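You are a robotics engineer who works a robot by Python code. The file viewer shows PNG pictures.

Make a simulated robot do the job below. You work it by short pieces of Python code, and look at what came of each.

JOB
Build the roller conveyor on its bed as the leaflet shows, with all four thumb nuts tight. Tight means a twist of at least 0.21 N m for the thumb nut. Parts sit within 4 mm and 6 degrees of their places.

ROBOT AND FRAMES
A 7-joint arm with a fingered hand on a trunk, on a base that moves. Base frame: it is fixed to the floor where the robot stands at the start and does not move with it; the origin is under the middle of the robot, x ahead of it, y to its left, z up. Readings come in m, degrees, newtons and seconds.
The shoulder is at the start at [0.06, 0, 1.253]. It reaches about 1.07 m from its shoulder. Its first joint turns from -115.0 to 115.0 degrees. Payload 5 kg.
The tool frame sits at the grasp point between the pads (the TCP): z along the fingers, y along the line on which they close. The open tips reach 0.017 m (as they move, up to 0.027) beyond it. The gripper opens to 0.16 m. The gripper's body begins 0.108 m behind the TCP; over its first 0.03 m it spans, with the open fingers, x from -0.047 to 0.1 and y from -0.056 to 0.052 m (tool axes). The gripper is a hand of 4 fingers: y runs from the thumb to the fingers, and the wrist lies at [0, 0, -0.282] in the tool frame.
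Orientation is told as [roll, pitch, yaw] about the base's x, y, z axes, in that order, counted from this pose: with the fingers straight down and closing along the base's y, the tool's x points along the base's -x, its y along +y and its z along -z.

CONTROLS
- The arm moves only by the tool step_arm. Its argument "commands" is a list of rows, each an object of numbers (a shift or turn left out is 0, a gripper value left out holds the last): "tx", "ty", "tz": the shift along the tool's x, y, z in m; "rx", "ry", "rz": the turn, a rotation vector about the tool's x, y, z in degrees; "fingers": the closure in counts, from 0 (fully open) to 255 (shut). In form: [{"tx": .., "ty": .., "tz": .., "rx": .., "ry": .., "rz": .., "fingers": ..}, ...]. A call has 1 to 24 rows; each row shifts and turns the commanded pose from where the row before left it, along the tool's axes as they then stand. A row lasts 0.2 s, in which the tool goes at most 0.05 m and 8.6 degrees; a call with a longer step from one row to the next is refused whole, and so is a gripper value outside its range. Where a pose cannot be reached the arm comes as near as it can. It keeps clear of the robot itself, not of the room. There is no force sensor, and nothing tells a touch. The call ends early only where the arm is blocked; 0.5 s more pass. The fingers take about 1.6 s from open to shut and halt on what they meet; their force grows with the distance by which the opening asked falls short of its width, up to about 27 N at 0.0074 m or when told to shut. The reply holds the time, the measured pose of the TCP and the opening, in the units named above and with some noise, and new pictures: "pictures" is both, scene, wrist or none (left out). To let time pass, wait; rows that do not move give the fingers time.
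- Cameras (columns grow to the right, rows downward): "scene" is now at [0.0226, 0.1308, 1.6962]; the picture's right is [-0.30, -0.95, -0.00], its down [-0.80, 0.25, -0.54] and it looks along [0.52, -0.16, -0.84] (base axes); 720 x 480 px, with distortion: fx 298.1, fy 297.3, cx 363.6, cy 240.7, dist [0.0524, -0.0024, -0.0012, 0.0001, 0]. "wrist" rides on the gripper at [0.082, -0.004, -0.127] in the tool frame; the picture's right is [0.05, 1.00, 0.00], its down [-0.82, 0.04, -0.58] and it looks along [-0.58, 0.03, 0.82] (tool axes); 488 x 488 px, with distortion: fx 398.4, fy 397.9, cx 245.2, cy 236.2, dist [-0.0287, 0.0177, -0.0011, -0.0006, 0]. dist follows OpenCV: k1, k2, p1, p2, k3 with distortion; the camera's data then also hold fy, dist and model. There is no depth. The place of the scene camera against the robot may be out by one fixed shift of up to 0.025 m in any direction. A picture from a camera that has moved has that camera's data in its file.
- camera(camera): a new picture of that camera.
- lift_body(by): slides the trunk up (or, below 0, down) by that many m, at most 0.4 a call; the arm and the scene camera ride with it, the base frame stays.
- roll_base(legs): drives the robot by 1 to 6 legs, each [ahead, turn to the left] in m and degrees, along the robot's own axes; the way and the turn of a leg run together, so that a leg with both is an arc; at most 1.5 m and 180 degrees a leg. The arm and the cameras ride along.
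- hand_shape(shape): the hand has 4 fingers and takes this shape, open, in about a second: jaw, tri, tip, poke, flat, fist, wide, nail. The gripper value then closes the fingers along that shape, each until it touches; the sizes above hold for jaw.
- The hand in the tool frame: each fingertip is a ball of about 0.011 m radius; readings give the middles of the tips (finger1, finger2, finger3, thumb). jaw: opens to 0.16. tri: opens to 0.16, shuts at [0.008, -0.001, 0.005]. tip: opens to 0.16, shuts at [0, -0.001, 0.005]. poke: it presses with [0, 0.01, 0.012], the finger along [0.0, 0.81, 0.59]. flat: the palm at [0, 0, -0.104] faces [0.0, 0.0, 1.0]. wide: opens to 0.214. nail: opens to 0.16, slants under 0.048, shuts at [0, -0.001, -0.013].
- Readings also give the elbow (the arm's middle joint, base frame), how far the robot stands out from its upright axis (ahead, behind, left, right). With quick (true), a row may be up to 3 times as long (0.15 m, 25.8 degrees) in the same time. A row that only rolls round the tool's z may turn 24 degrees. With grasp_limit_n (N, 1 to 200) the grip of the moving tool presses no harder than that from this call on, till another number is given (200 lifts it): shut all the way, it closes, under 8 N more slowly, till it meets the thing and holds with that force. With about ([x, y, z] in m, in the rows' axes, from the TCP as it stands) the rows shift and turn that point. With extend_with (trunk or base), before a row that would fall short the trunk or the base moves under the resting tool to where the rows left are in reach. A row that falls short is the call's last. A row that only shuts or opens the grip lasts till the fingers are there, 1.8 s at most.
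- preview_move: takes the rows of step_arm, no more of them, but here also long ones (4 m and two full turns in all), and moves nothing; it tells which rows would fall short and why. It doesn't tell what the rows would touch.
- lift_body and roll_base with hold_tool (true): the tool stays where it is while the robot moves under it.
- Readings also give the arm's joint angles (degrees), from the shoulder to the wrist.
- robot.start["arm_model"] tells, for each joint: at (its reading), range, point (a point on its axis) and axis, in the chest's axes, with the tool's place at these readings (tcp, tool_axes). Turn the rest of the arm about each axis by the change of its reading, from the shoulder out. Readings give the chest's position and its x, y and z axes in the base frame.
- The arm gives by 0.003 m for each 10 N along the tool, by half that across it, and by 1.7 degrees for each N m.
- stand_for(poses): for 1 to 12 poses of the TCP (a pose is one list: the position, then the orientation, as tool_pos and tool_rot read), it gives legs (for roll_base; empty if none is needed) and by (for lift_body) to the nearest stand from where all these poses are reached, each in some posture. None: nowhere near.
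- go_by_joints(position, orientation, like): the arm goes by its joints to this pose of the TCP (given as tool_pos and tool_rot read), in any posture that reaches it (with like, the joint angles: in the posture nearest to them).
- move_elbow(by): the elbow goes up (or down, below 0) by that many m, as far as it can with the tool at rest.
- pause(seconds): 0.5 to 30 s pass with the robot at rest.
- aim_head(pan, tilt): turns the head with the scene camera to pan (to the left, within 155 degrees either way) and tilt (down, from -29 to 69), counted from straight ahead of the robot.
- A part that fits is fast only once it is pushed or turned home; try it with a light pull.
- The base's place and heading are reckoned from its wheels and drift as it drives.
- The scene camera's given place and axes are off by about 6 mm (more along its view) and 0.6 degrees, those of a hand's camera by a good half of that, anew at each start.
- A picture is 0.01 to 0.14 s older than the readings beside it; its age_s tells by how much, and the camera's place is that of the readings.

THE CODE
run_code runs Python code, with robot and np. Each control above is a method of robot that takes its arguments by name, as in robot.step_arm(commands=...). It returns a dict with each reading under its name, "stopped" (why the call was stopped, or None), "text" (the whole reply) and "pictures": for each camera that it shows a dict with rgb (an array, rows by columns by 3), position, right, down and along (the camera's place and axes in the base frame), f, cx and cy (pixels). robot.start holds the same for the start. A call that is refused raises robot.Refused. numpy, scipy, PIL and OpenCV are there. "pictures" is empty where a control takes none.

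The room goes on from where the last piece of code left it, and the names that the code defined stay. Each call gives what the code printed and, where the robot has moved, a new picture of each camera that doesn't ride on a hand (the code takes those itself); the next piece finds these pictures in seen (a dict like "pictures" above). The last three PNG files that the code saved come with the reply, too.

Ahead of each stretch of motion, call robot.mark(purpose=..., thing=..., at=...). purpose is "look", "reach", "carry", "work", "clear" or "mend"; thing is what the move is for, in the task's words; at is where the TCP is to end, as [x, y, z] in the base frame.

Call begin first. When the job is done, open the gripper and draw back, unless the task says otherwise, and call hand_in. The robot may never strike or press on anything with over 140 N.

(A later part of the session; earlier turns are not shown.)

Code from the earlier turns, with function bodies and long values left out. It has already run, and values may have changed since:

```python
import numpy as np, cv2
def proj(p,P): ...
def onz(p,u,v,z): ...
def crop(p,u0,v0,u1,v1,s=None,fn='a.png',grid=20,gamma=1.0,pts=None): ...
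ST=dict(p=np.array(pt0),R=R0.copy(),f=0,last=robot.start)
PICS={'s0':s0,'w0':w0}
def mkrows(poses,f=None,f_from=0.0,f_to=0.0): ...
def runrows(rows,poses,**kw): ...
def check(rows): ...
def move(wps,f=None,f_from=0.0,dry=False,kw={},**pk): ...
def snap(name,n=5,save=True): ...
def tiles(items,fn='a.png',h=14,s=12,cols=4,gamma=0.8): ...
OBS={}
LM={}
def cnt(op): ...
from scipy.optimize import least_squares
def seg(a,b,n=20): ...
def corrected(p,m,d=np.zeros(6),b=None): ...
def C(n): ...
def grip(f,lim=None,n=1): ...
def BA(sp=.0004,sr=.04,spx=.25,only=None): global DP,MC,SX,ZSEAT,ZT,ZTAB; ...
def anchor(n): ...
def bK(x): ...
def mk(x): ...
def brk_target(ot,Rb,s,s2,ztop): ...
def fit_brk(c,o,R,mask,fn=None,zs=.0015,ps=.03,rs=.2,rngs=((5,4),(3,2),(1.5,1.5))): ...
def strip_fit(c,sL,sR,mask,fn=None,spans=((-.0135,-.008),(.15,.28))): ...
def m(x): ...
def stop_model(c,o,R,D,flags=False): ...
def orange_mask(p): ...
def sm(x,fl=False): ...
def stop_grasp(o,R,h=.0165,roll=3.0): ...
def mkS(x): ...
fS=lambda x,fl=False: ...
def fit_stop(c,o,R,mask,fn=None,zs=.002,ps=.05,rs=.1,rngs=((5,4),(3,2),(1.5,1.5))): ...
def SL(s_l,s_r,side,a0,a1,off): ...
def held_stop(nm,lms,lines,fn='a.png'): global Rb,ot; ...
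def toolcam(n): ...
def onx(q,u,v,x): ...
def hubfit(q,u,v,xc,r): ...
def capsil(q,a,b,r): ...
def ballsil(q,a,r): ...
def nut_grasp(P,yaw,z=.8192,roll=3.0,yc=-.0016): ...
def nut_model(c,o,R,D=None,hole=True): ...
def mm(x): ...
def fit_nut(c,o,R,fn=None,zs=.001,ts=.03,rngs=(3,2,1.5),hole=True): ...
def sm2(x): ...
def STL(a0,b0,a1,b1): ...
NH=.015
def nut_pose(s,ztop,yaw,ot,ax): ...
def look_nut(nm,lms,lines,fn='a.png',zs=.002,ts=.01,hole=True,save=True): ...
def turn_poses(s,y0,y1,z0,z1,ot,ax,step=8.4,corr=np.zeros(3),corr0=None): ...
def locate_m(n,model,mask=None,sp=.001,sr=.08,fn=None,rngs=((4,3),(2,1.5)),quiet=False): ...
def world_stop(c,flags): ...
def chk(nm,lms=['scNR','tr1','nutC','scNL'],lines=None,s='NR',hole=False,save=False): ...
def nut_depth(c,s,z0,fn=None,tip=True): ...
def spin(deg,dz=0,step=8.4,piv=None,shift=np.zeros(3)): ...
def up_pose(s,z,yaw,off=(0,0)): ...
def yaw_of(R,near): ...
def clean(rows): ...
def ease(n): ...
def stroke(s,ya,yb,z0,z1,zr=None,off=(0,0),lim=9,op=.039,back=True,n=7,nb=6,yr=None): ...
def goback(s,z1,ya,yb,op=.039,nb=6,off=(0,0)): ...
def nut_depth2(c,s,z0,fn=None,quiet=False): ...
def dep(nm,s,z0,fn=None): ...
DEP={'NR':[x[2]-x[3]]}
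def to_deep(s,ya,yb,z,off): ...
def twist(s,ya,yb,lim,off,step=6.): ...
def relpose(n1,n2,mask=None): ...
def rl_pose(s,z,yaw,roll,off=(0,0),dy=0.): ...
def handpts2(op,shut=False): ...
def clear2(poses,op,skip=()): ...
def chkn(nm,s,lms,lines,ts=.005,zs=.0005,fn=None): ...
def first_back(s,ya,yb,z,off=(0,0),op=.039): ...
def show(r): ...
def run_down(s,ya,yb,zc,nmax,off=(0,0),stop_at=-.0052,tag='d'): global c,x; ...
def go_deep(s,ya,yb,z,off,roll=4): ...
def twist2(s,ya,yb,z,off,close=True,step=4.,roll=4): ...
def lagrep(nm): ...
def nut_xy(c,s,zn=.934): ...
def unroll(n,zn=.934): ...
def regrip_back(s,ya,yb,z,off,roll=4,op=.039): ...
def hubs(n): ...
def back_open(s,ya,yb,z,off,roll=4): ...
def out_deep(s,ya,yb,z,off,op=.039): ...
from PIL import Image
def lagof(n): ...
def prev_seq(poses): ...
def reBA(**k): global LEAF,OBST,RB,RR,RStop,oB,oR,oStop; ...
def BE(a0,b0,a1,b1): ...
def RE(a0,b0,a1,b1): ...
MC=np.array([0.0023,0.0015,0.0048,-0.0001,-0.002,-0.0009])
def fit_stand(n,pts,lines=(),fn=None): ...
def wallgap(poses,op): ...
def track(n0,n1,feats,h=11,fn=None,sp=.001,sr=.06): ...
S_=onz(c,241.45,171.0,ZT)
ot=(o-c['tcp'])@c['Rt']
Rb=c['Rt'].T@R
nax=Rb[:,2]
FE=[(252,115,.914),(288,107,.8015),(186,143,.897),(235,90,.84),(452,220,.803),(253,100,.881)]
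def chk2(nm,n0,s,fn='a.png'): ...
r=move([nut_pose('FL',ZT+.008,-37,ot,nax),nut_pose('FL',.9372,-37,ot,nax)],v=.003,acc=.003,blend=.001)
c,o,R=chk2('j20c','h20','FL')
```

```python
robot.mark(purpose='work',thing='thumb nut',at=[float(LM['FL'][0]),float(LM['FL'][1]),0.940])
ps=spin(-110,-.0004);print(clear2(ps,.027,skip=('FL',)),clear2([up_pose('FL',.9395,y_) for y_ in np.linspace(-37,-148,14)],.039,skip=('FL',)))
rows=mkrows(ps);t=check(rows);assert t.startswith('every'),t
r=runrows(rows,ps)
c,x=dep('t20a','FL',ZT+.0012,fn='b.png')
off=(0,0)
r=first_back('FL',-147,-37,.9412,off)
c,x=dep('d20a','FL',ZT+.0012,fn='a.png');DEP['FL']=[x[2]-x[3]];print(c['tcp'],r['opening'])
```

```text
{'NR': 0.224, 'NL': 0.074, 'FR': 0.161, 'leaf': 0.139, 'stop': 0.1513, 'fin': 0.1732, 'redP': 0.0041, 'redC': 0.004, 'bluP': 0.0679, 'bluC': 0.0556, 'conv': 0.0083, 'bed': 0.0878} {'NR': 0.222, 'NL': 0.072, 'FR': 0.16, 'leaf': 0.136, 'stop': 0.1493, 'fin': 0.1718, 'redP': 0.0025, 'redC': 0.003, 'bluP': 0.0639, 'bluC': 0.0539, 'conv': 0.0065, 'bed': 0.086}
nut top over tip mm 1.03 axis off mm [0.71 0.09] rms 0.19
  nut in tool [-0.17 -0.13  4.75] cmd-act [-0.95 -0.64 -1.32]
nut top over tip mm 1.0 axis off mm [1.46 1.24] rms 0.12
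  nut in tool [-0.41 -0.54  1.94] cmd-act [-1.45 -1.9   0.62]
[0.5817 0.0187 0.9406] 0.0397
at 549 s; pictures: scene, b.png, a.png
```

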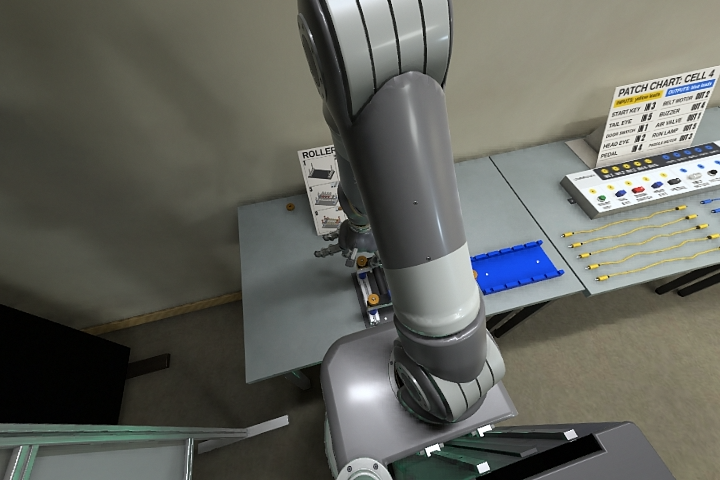

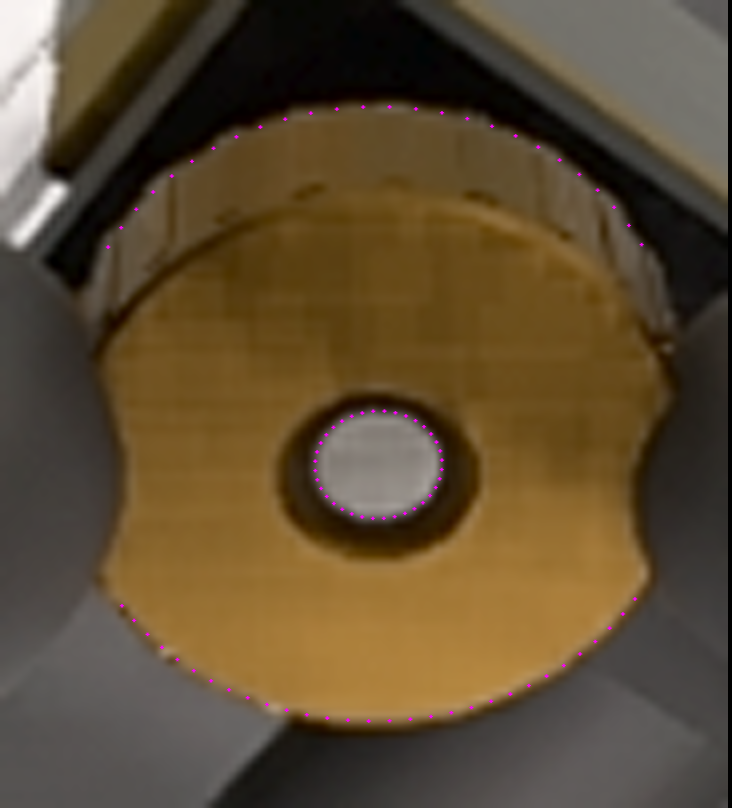

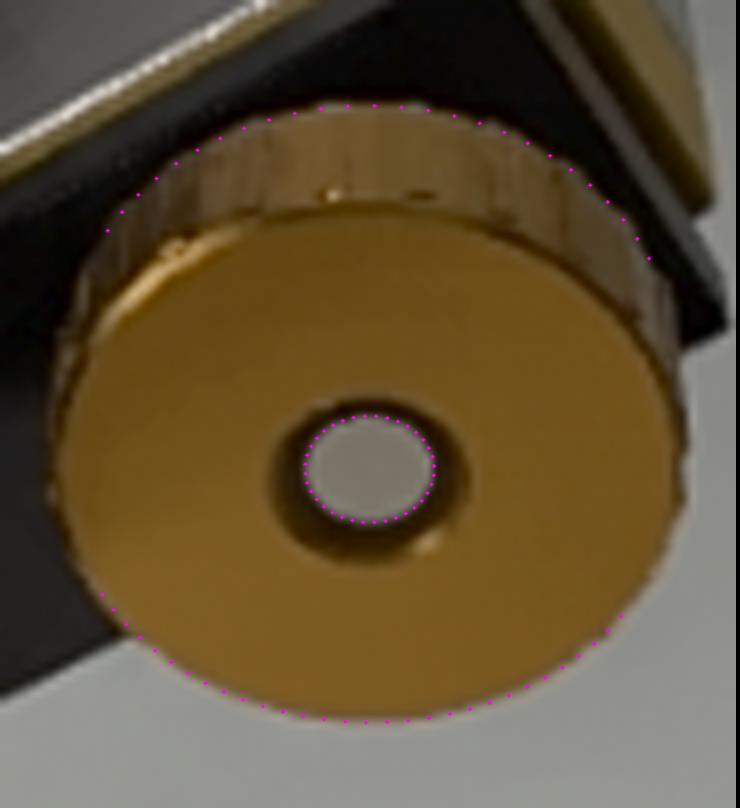

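```python
zc=run_down('FL',-37,-148,.9410,6,off=off)
print(np.round(np.array(DEP['FL'])*1e3,2),zc)
Image.fromarray(PICS['dFL%d'%(len(DEP['FL'])-1)]['rgb']).resize((976,976),Image.BICUBIC).save('b.png')
```

```text
nut top over tip mm 0.72 axis off mm [1.61 0.76] rms 0.18
  nut in tool [-0.63  0.09  1.8 ] cmd-act [-1.04 -1.07  0.79]
  t 553.8 advance 0.28 tcp z 0.9402 chest 1.2521
nut top over tip mm 0.34 axis off mm [0.94 0.44] rms 0.14
  nut in tool [-0.45  0.63  1.86] cmd-act [-0.19 -0.21  1.06]
  t 558.5 advance 0.39 tcp z 0.9398 chest 1.2523
nut top over tip mm -0.03 axis off mm [1.53 0.81] rms 0.19
  nut in tool [-0.57 -0.05  2.36] cmd-act [-1.09 -1.19  0.98]
  t 563.6 advance 0.37 tcp z 0.94 chest 1.2517
nut top over tip mm -0.4 axis off mm [1.61 0.74] rms 0.15
  nut in tool [-1.07  0.11  2.68] cmd-act [-0.68 -1.28  1.03]
  t 568.7 advance 0.36 tcp z 0.9399 chest 1.2518
nut top over tip mm -0.75 axis off mm [2.   0.52] rms 0.17
  nut in tool [-0.28  0.62  3.67] cmd-act [-1.39 -0.19  0.19]
  t 573.4 advance 0.35 tcp z 0.9408 chest 1.2521
nut top over tip mm -1.08 axis off mm [1.62 0.49] rms 0.2
  nut in tool [-0.52  0.19  4.05] cmd-act [-1.07 -0.65 -0.06]
  t 578.0 advance 0.33 tcp z 0.9407 chest 1.2518
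[ 1.    0.72  0.34 -0.03 -0.4  -0.75 -1.08] 0.9402694889861226
at 578 s; pictures: scene, a.png, b.png
```

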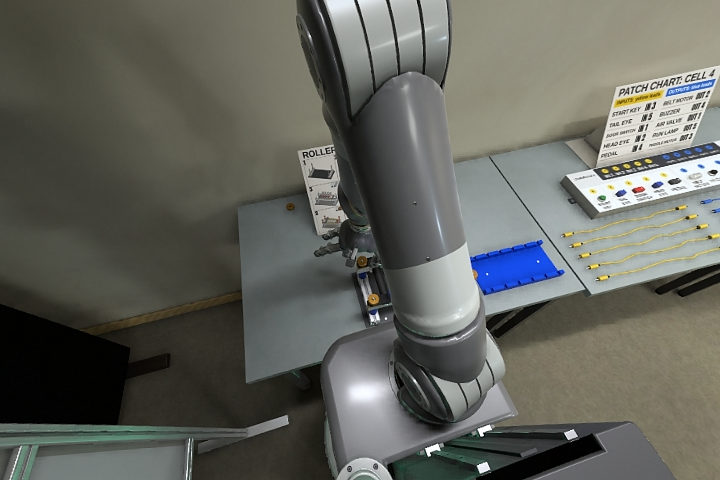

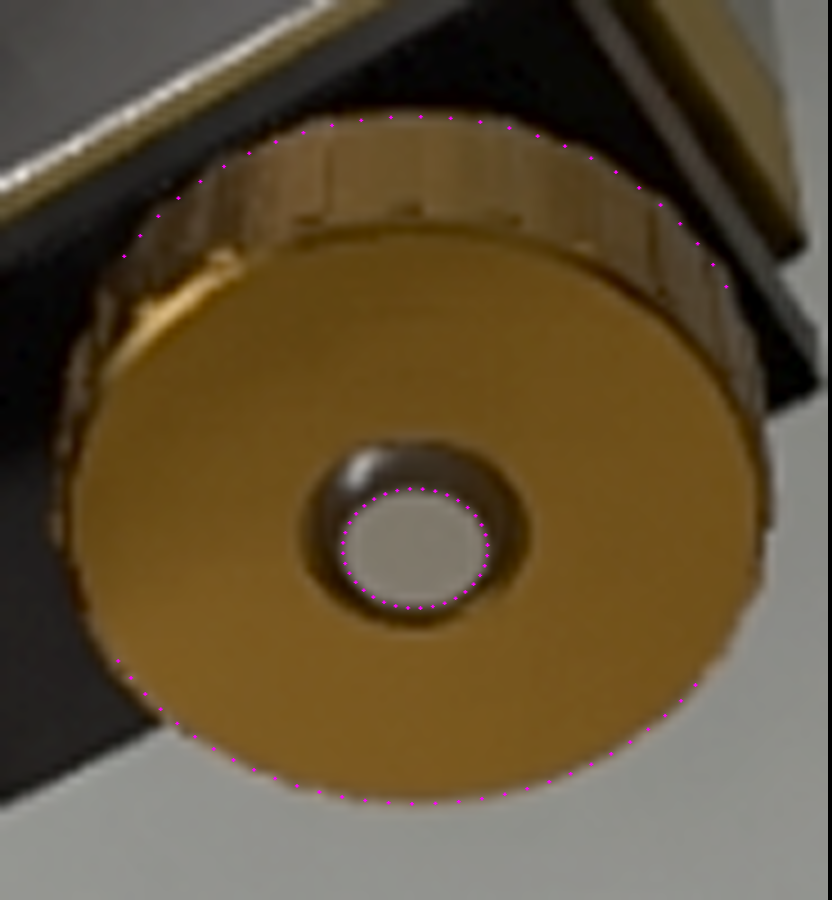

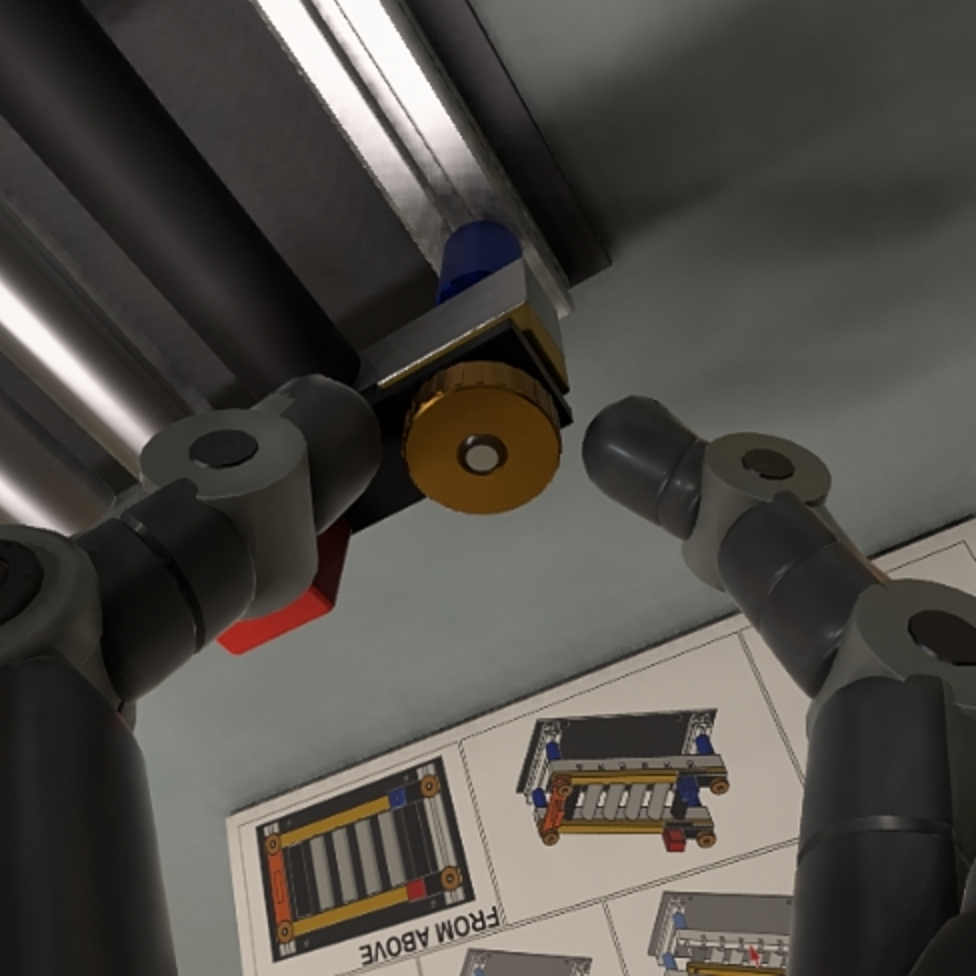

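```python
zc=run_down('FL',-37,-148,zc,7,off=off,stop_at=-.0034)
print(np.round(np.array(DEP['FL'])*1e3,2),zc)
```

```text
nut top over tip mm -1.47 axis off mm [1.73 0.24] rms 0.2
  nut in tool [-0.34 -0.24  3.02] cmd-act [-1.6  -0.63  1.07]
  t 582.7 advance 0.39 tcp z 0.9392 chest 1.2524
nut top over tip mm -1.83 axis off mm [0.63 0.97] rms 0.15
  nut in tool [-0.94  0.35  3.07] cmd-act [ 0.34 -1.25  1.79]
  t 587.4 advance 0.36 tcp z 0.9389 chest 1.2517
nut top over tip mm -2.21 axis off mm [1.51 1.15] rms 0.19
  nut in tool [-0.24 -0.47  3.47] cmd-act [-1.59 -1.67  2.35]
  t 592.1 advance 0.38 tcp z 0.9389 chest 1.252
nut top over tip mm -2.5 axis off mm [1.93 0.42] rms 0.2
  nut in tool [-0.78 -0.43  4.55] cmd-act [-1.55 -1.22  2.11]
  t 597.1 advance 0.3 tcp z 0.9397 chest 1.2519
nut top over tip mm -2.87 axis off mm [1.45 0.61] rms 0.22
  nut in tool [-0.37 -0.35  4.64] cmd-act [-1.35 -1.11  2.52]
  t 602.2 advance 0.37 tcp z 0.9394 chest 1.2519
nut top over tip mm -3.28 axis off mm [1.53 0.31] rms 0.19
  nut in tool [-1.03  0.03  5.67] cmd-act [-0.65 -0.88  2.2 ]
  t 607.3 advance 0.4 tcp z 0.94 chest 1.2519
nut top over tip mm -3.63 axis off mm [0.96 1.11] rms 0.18
  nut in tool [-0.91 -0.61  5.78] cmd-act [-0.59 -2.15  2.43]
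  t 612.0 advance 0.36 tcp z 0.9398 chest 1.2517
[ 1.    0.72  0.34 -0.03 -0.4  -0.75 -1.08 -1.47 -1.83 -2.21 -2.5  -2.87 -3.28 -3.63] 0.942324225258798
at 612 s; pictures: scene, a.png
```

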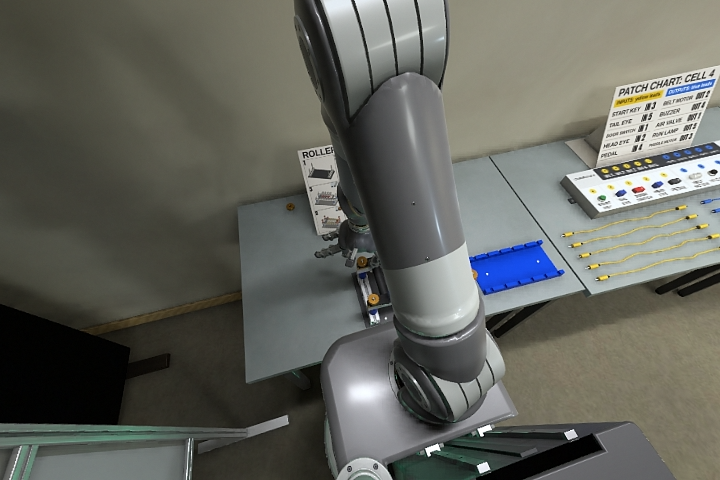

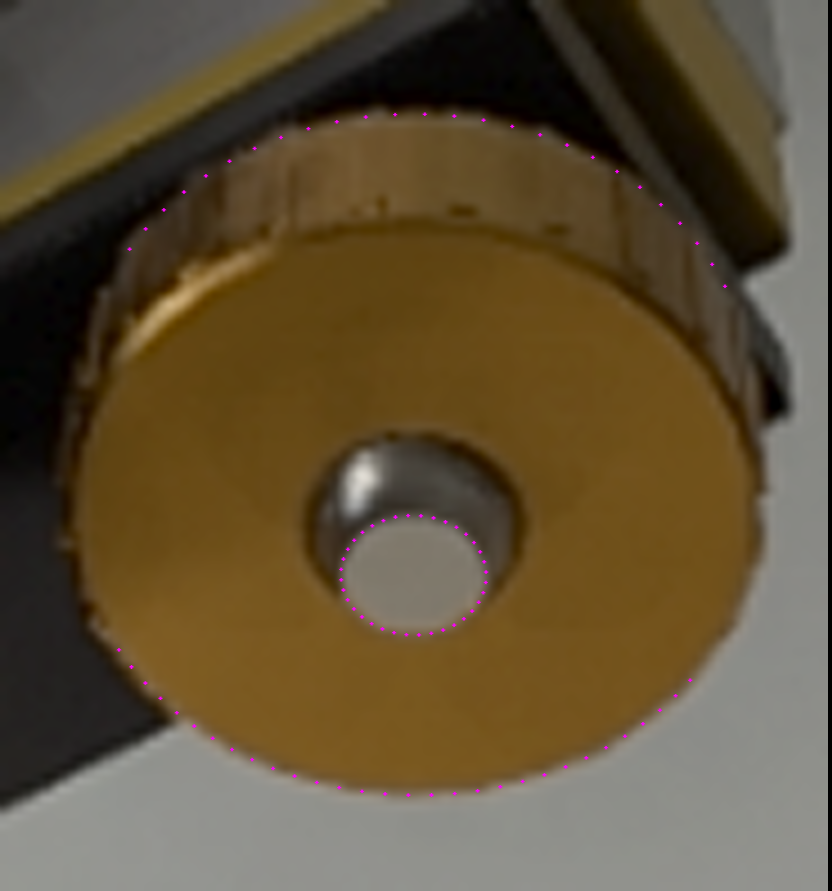

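```python
off=(.0003,-.0005)
r=stroke('FL',-37,-148,ST['p'][2],ST['p'][2]-.0004,zr=ST['p'][2]-.0004,off=(0,0),n=6,nb=3,yr=-90)
print(clear2([rl_pose('FL',.9345,y_,4) for y_ in np.linspace(-67,-117,8)],.039,skip=('FL',)))
r=go_deep('FL',-90,-67,.9374,off)
NUT='FL';c=lagrep('u0');x=nut_depth(c,'FL',ZT-.0039,fn='b.png');print('nut in tool',((x[:3]-c['tcp'])@c['Rt']*1e3).round(2))
Image.fromarray(c['rgb']).resize((976,976),Image.BICUBIC).save('a.png')
```

```text
{'NR': 0.263, 'NL': 0.068, 'FR': 0.217, 'leaf': 0.14, 'stop': 0.2041, 'fin': 0.2321, 'redP': 0.0049, 'redC': 0.0214, 'bluP': 0.057, 'bluC': 0.0463, 'conv': -0.0007, 'bed': 0.0788}
u0 act-cmd rpy [ 0.11 -0.05  0.07] pos mm [ 0.84  1.53 -2.73] z 0.9347 open 0.0381
nut top over tip mm -3.6 axis off mm [1.26 0.65] rms 0.16
nut in tool [-0.39  0.26  0.63]
at 617 s; pictures: scene, b.png, a.png
```

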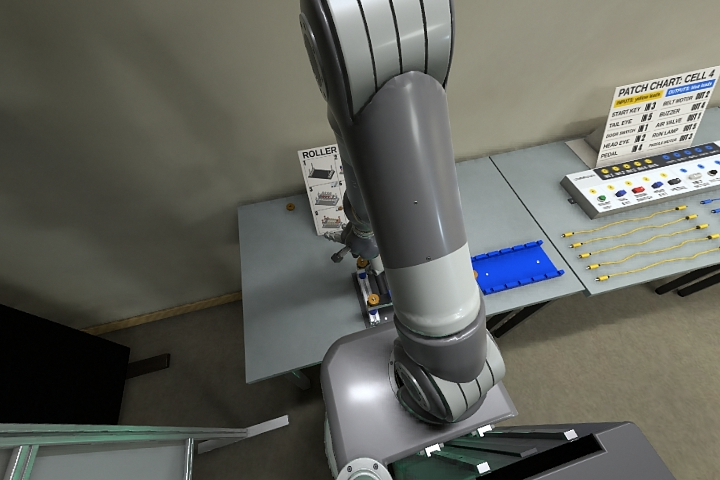

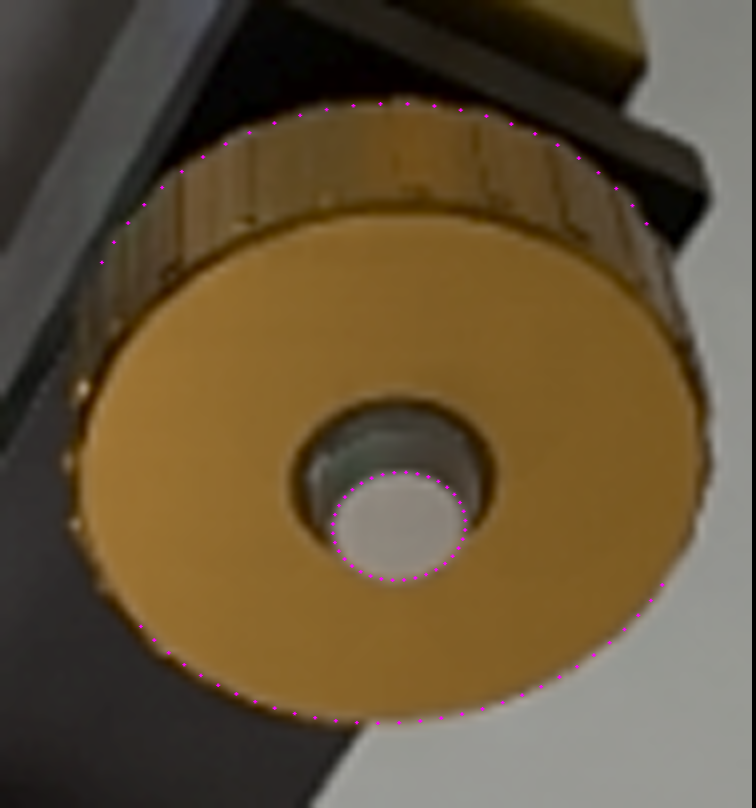

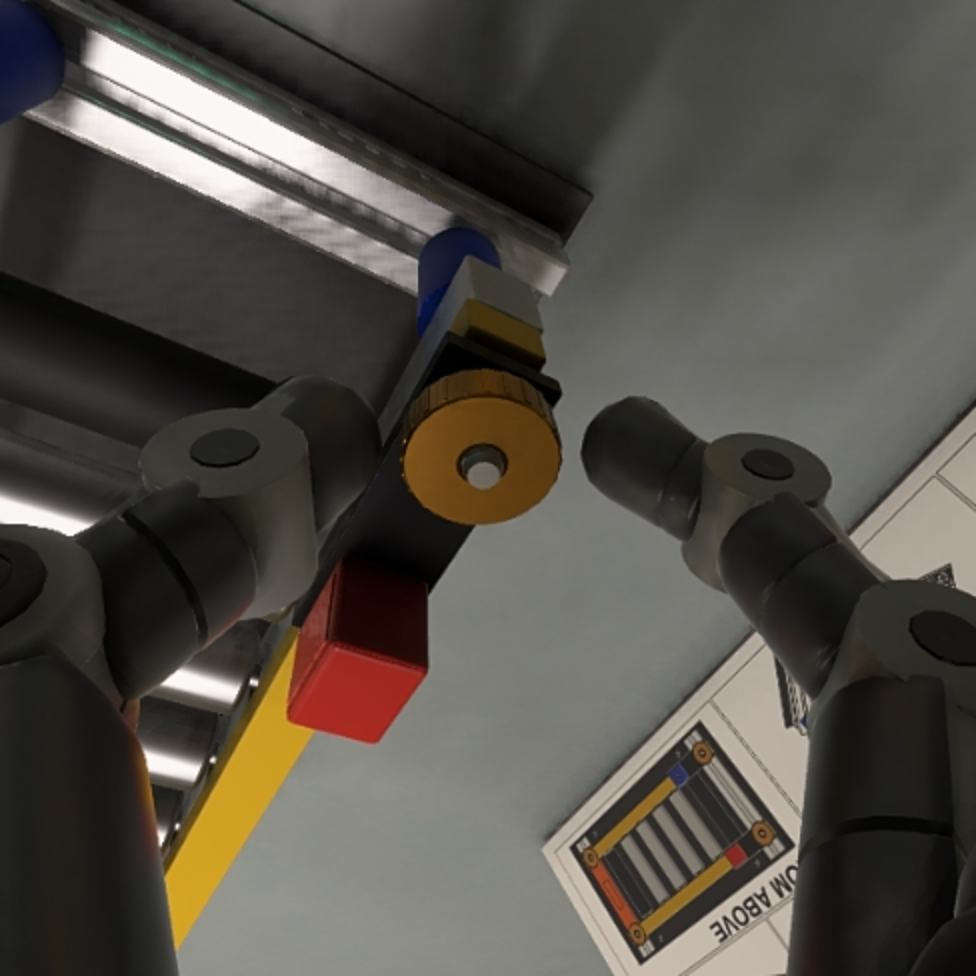

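```python
AZ0=-80+180
r=twist2('FL',-67,-75,.9374,off,close=True,step=4);lagrep('u1')
r=twist2('FL',-75,-83,.9374,off,close=False,step=4);lagrep('u2')
r=twist2('FL',-83,-91,.9374,off,close=False,step=4);lagrep('u3')
Image.fromarray(np.vstack([unroll(n) for n in ['u0','u1','u2','u3']])).save('a.png')
Image.fromarray(C('u3')['rgb']).resize((976,976),Image.BICUBIC).save('b.png')
```

```text
u1 act-cmd rpy [ 0.02  0.   -0.01] pos mm [ 0.88  0.29 -3.61] z 0.9338 open 0.0243
u2 act-cmd rpy [-0.11  0.08  0.12] pos mm [ 0.36  2.13 -3.41] z 0.934 open 0.0246
u3 act-cmd rpy [ 0.09 -0.07  0.03] pos mm [ 0.73  1.79 -2.67] z 0.9347 open 0.0246
at 621 s; pictures: scene, a.png, b.png
```

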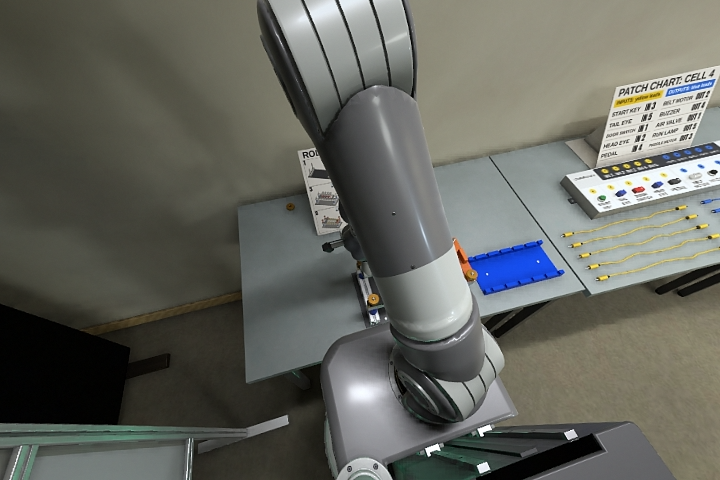

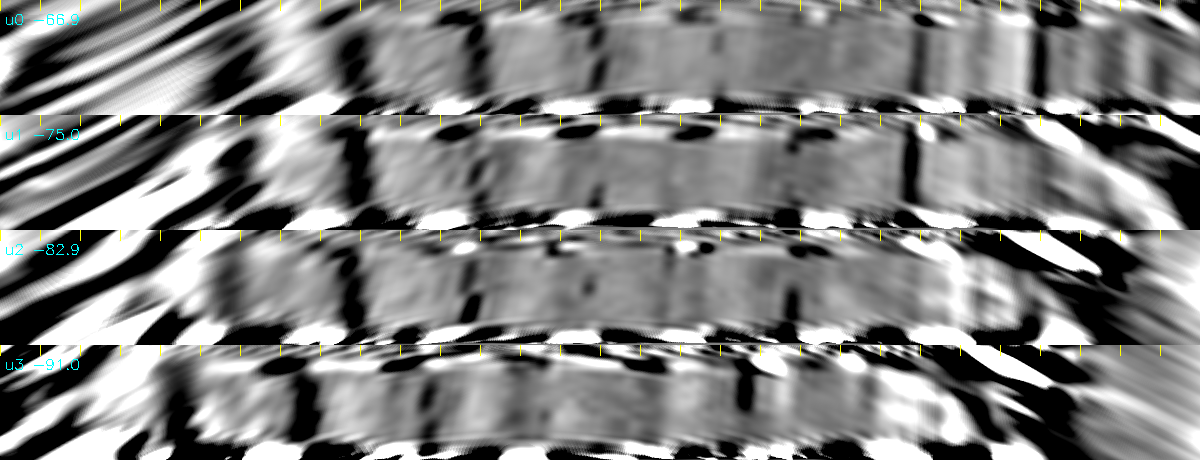

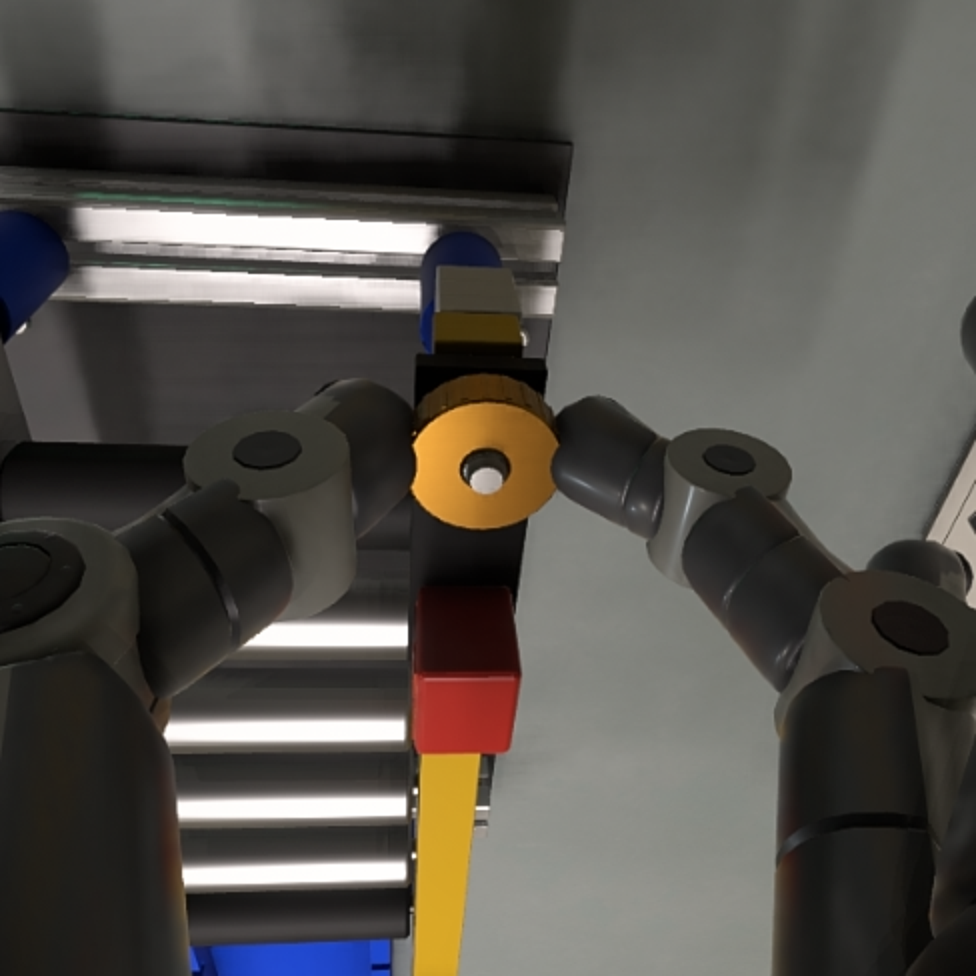

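```python
AZ0=-100+180
r=twist2('FL',-91,-99,.9374,off,close=False,step=4);lagrep('u4')
r=twist2('FL',-99,-107,.9374,off,close=False,step=4);lagrep('u5')
Image.fromarray(np.vstack([unroll(n) for n in ['u2','u3','u4','u5']])).save('a.png')
for n in ['t20a','d20a']+['dFL%d'%i for i in range(1,14)]+['u%d'%i for i in range(6)]:print(n,*lagof(n),PICS[n]['rd']['tool_rot'],PICS[n]['rd']['fingertips'][1],PICS[n]['rd']['fingertips'][3])
```

```text
u4 act-cmd rpy [ 0.02 -0.01  0.43] pos mm [ 0.82  1.44 -3.52] z 0.9339 open 0.0246
u5 act-cmd rpy [-0.1  -0.1   0.37] pos mm [ 0.83  2.4  -3.23] z 0.9342 open 0.0246
t20a -147.0 [-0.02  0.31 -0.34] 0.0258 2.2 [1.  0.6 1.3] [1.9, 1.6, -147.3] [0.0, 0.0221, 0.0059] [0.0, -0.0245, 0.0042]
d20a -37.0 [ 0.35 -0.04  0.16] 0.0397 -76.2 [ 1.5  1.9 -0.6] [0.4, 0.0, -36.9] [0.0004, 0.0301, 0.0064] [0.0005, -0.0318, 0.0042]
dFL1 -37.0 [ 0.06 -0.12  0.08] 0.0387 -74.9 [ 1.   1.1 -0.8] [0.0, -0.2, -36.9] [0.0, 0.0306, 0.0071] [0.0005, -0.0318, 0.0042]
dFL2 -37.0 [ 0.09 -0.21  0.1 ] 0.0394 -75.8 [ 0.2  0.2 -1.1] [0.1, -0.3, -36.9] [0.0002, 0.0299, 0.0063] [0.0005, -0.0318, 0.0042]
dFL3 -37.0 [ 0.12 -0.1   0.23] 0.0386 -76.3 [ 1.1  1.2 -1. ] [0.1, -0.1, -36.8] [0.0002, 0.0299, 0.0063] [0.0005, -0.0318, 0.0042]
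dFL4 -37.0 [ 0.18 -0.17  0.51] 0.0391 -75.6 [ 0.7  1.3 -1. ] [0.2, -0.1, -36.4] [0.0002, 0.0299, 0.0063] [0.0005, -0.0318, 0.0042]
dFL5 -37.0 [ 0.17 -0.22  0.24] 0.0391 -76.2 [ 1.4  0.2 -0.2] [0.1, -0.2, -36.8] [0.0002, 0.0299, 0.0063] [0.0005, -0.0318, 0.0042]
dFL6 -37.0 [ 0.15 -0.1   0.18] 0.0382 -76.1 [1.1 0.6 0.1] [0.1, -0.1, -36.8] [0.0002, 0.0303, 0.0071] [0.0005, -0.0318, 0.0042]
dFL7 -37.0 [ 0.14 -0.21  0.09] 0.0384 -76.2 [ 1.6  0.6 -1.1] [0.1, -0.2, -36.8] [-0.0002, 0.0299, 0.0063] [0.0005, -0.0318, 0.0042]
dFL8 -37.0 [ 0.16 -0.01  0.16] 0.0383 -75.9 [-0.3  1.2 -1.8] [0.1, 0.0, -36.8] [0.0003, 0.031, 0.0074] [0.0005, -0.0318, 0.0042]
dFL9 -37.0 [ 0.18 -0.17  0.27] 0.0386 -76.7 [ 1.6  1.7 -2.3] [0.2, -0.1, -36.7] [0.0006, 0.03, 0.0056] [0.0005, -0.0318, 0.0042]
dFL10 -37.0 [ 0.29 -0.07  0.06] 0.0384 -76.7 [ 1.5  1.2 -2.1] [0.3, 0.0, -36.9] [0.0006, 0.03, 0.0056] [0.0005, -0.0318, 0.0042]
dFL11 -37.0 [ 0.21 -0.04  0.02] 0.0396 -76.5 [ 1.3  1.1 -2.5] [0.2, 0.0, -37.0] [0.0006, 0.03, 0.0056] [0.0005, -0.0318, 0.0042]
dFL12 -37.0 [ 0.33 -0.24  0.43] 0.0389 -77.7 [ 0.7  0.9 -2.2] [0.2, -0.3, -36.5] [0.0002, 0.0317, 0.0059] [0.0005, -0.0318, 0.0042]
dFL13 -37.0 [ 0.04 -0.02  0.27] 0.039 -76.4 [ 0.6  2.1 -2.4] [0.0, 0.0, -36.7] [-0.0015, 0.0305, 0.0064] [0.0005, -0.0318, 0.0042]
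u0 -67.0 [ 0.11 -0.05  0.07] 0.0381 -61.8 [ 0.8  1.5 -2.7] [4.1, -0.1, -66.9] [-0.0015, 0.0305, 0.0064] [0.0005, -0.0318, 0.0042]
u1 -75.0 [ 0.02  0.   -0.01] 0.0243 -57.0 [ 0.9  0.3 -3.6] [4.0, -0.1, -75.0] [0.0003, 0.0224, 0.0059] [0.0002, -0.0239, 0.004]
u2 -83.0 [-0.11  0.08  0.12] 0.0246 -50.4 [ 0.4  2.1 -3.4] [3.9, 0.1, -82.9] [0.0003, 0.0224, 0.0059] [0.0002, -0.0239, 0.004]
u3 -91.0 [ 0.09 -0.07  0.03] 0.0246 -43.8 [ 0.7  1.8 -2.7] [4.1, 0.0, -91.0] [0.0003, 0.0224, 0.0059] [0.0002, -0.0239, 0.004]
u4 -99.0 [ 0.02 -0.01  0.43] 0.0246 -37.5 [ 0.8  1.4 -3.5] [4.1, 0.0, -98.6] [0.0003, 0.0224, 0.0059] [0.0002, -0.0239, 0.004]
u5 -107.0 [-0.1  -0.1   0.37] 0.0246 -30.4 [ 0.8  2.4 -3.2] [3.9, -0.1, -106.7] [0.0003, 0.0224, 0.0059] [0.0002, -0.0239, 0.004]
at 623 s; pictures: scene, a.png
```

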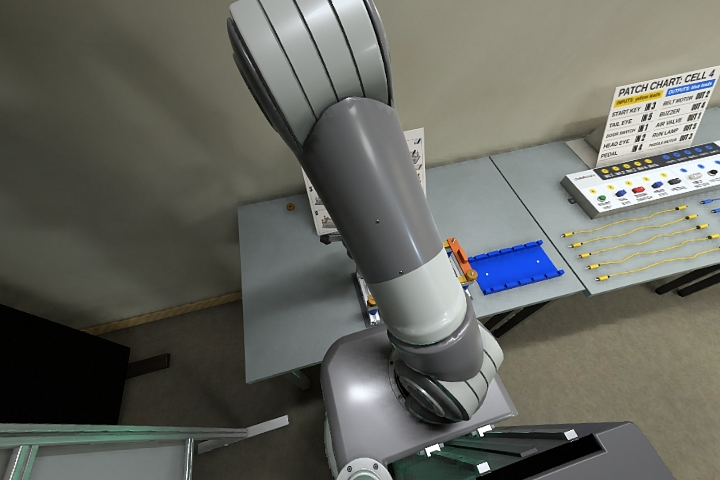

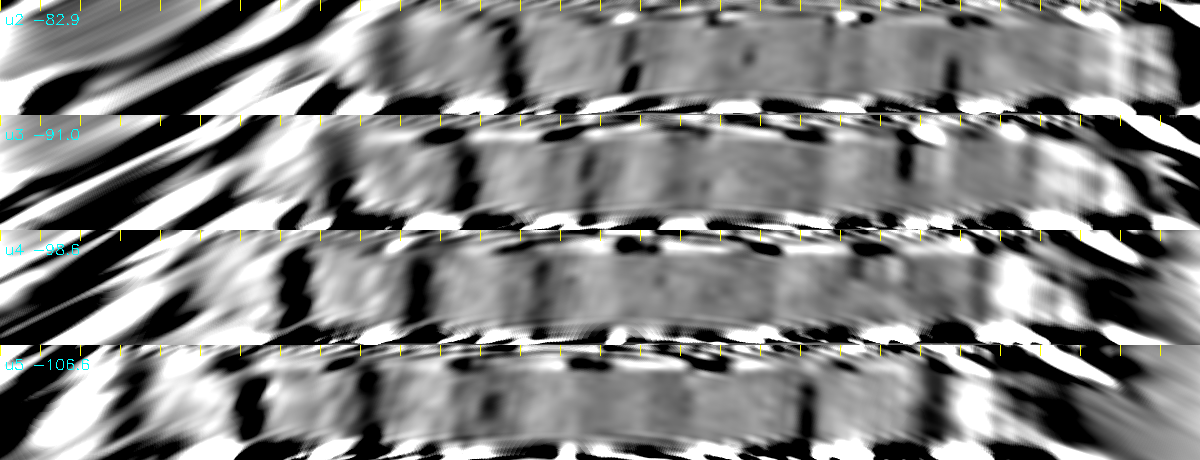

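```python
for y_ in(-115,-123,-131,-139):print(y_,clear2([rl_pose('FL',.9338,y_,4)],.026,skip=('FL',)),clear2([rl_pose('FL',.9345,y_,4)],.039,skip=('FL',))['redC'])
AZ0=-112+180
r=twist2('FL',-107,-115,.9374,off,close=False,step=4);lagrep('u6')
r=twist2('FL',-115,-123,.9374,off,close=False,step=4);lagrep('u7')
Image.fromarray(np.vstack([unroll(n) for n in ['u4','u5','u6','u7']])).save('a.png')
Image.fromarray(C('u7')['rgb']).resize((976,976),Image.BICUBIC).save('b.png')
```

```text
-115 {'NR': 0.285, 'NL': 0.072, 'FR': 0.221, 'leaf': 0.141, 'stop': 0.2078, 'fin': 0.2352, 'redP': -0.0, 'redC': 0.0238, 'bluP': 0.0626, 'bluC': 0.0753, 'conv': -0.001, 'bed': 0.0785} 0.0239
-123 {'NR': 0.273, 'NL': 0.076, 'FR': 0.204, 'leaf': 0.144, 'stop': 0.1917, 'fin': 0.2214, 'redP': -0.0013, 'redC': 0.0194, 'bluP': 0.0667, 'bluC': 0.0835, 'conv': -0.001, 'bed': 0.0785} 0.0197
-131 {'NR': 0.258, 'NL': 0.081, 'FR': 0.189, 'leaf': 0.15, 'stop': 0.1764, 'fin': 0.2045, 'redP': -0.0028, 'redC': 0.0139, 'bluP': 0.0713, 'bluC': 0.091, 'conv': -0.001, 'bed': 0.0785} 0.0151
-139 {'NR': 0.241, 'NL': 0.086, 'FR': 0.174, 'leaf': 0.157, 'stop': 0.1629, 'fin': 0.1886, 'redP': -0.0035, 'redC': 0.0083, 'bluP': 0.0761, 'bluC': 0.097, 'conv': -0.001, 'bed': 0.0785} 0.01
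u6 act-cmd rpy [-0.2  -0.12  0.27] pos mm [ 0.43  2.53 -3.  ] z 0.9344 open 0.0246
u7 act-cmd rpy [ 0.03 -0.07  0.58] pos mm [ 0.33  2.16 -3.59] z 0.9338 open 0.0246
at 625 s; pictures: scene, a.png, b.png
```

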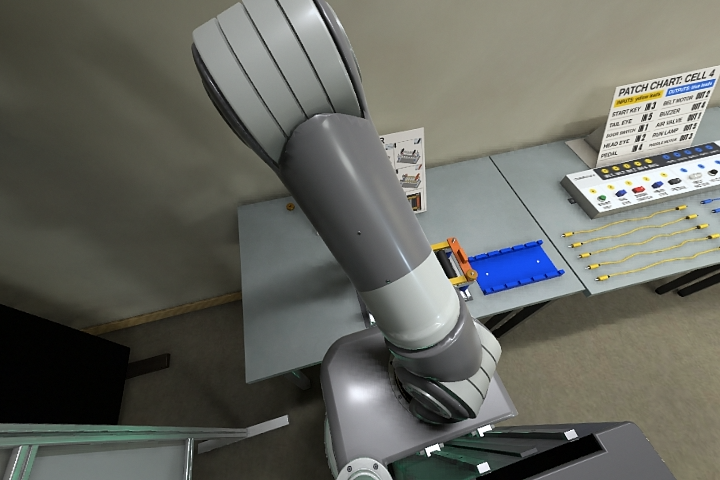

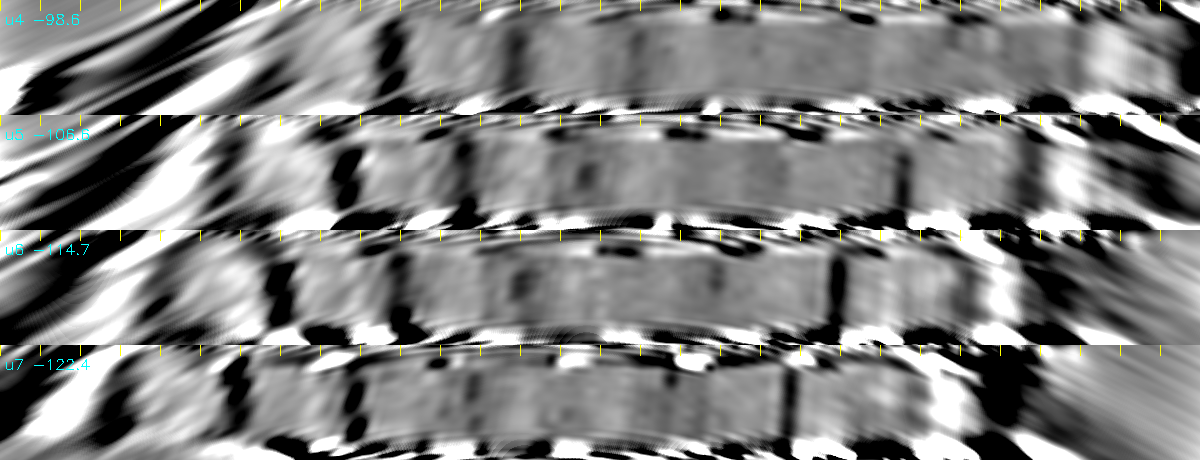

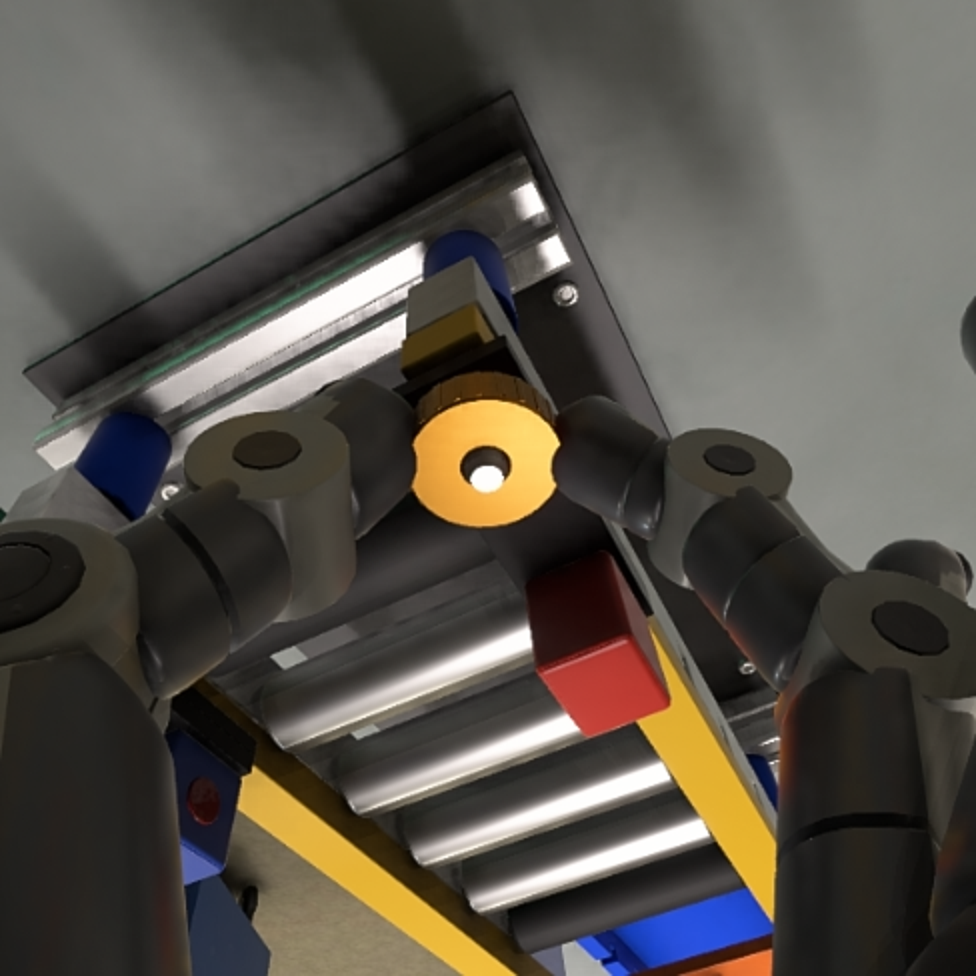

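```python
r=grip(cnt(.039));lagrep('u8')
r=back_open('FL',-123,-68,.9374,off);lagrep('u9')
AZ0=-95+180
Image.fromarray(np.vstack([unroll(n) for n in ['u7','u8','u9','u0']])).save('a.png')
x=nut_depth(C('u9'),'FL',ZT-.0039,fn='b.png');c=C('u9');print('nut in tool',((x[:3]-c['tcp'])@c['Rt']*1e3).round(2))
```

```text
[[0.0307, 0.1238, -0.0144], [0.0, 0.0301, 0.0058], [-0.03, 0.1241, -0.0141], [-0.0001, -0.0318, 0.0038]]
u8 act-cmd rpy [ 0.1  -0.    0.02] pos mm [ 0.17  1.72 -2.59] z 0.9348 open 0.0387
u9 act-cmd rpy [ 0.26 -0.01 -0.33] pos mm [ 1.66  2.2  -2.6 ] z 0.9348 open 0.0387
nut top over tip mm -3.65 axis off mm [2.03 0.51] rms 0.19
nut in tool [-1.13 -0.08  0.73]
at 629 s; pictures: scene, a.png, b.png
```

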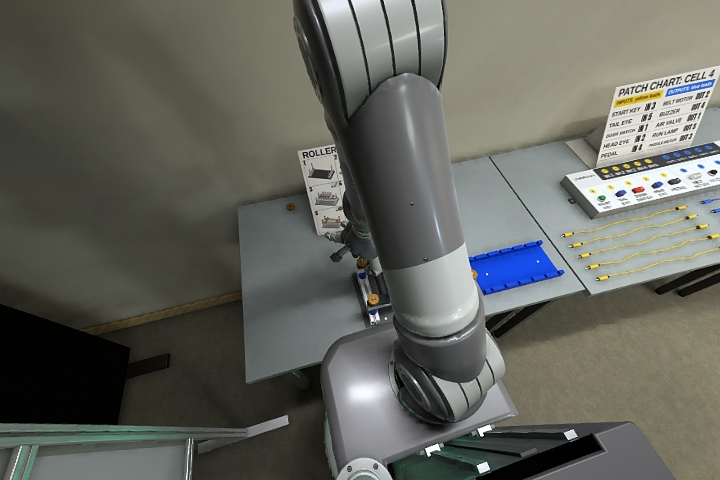

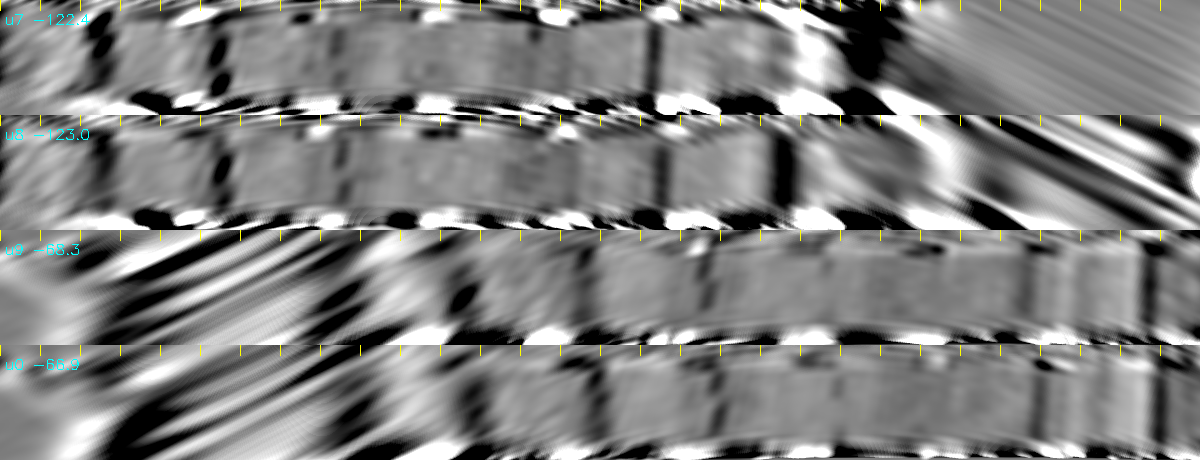

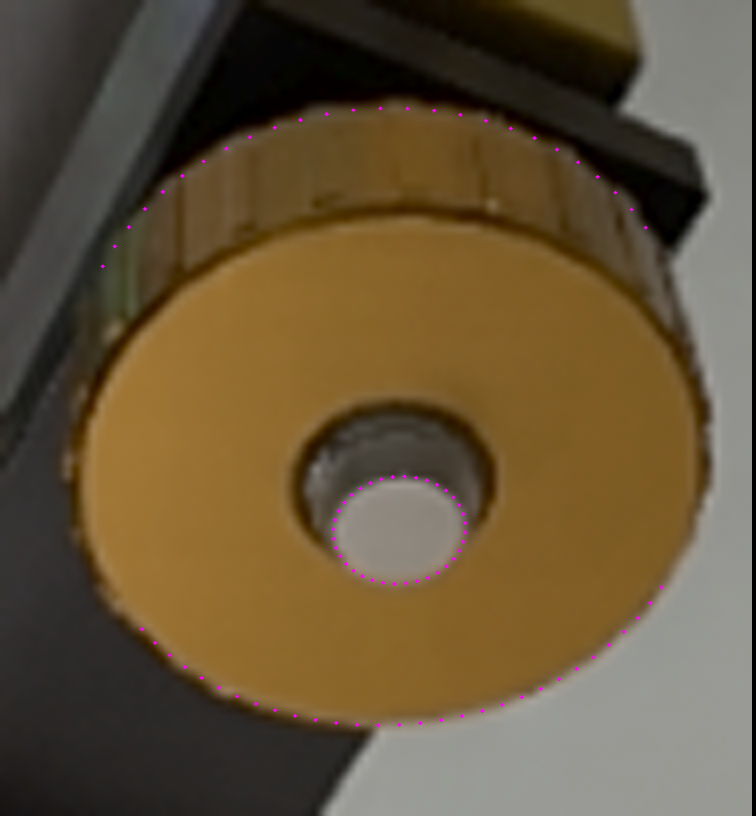

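```python
off=(.0001,-.0010)
AZ0=-84+180
r=twist2('FL',-68,-76,.9374,off,close=True,step=4);lagrep('v1')
r=twist2('FL',-76,-84,.9374,off,close=False,step=4);lagrep('v2')
r=twist2('FL',-84,-92,.9374,off,close=False,step=4);lagrep('v3')
r=twist2('FL',-92,-100,.9374,off,close=False,step=4);lagrep('v4')
print([k for k in OBS if k[0] in('v1','v2','v3','v4')],[n for n in('v1','v2','v3','v4') if n in DP])
Image.fromarray(np.vstack([unroll(n) for n in ['u9','v1','v2','v3','v4']])).save('a.png')
```

```text
v1 act-cmd rpy [ 0.09  0.17 -0.2 ] pos mm [ 1.08  2.6  -3.09] z 0.9343 open 0.0264
v2 act-cmd rpy [0.06 0.14 0.19] pos mm [ 0.41  2.46 -2.81] z 0.9346 open 0.0262
v3 act-cmd rpy [-0.    0.17  0.24] pos mm [ 0.95  2.41 -2.98] z 0.9344 open 0.0262
v4 act-cmd rpy [-0.09  0.33  0.27] pos mm [ 1.81  3.98 -2.66] z 0.9347 open 0.0258
[] []
at 633 s; pictures: scene, a.png
```

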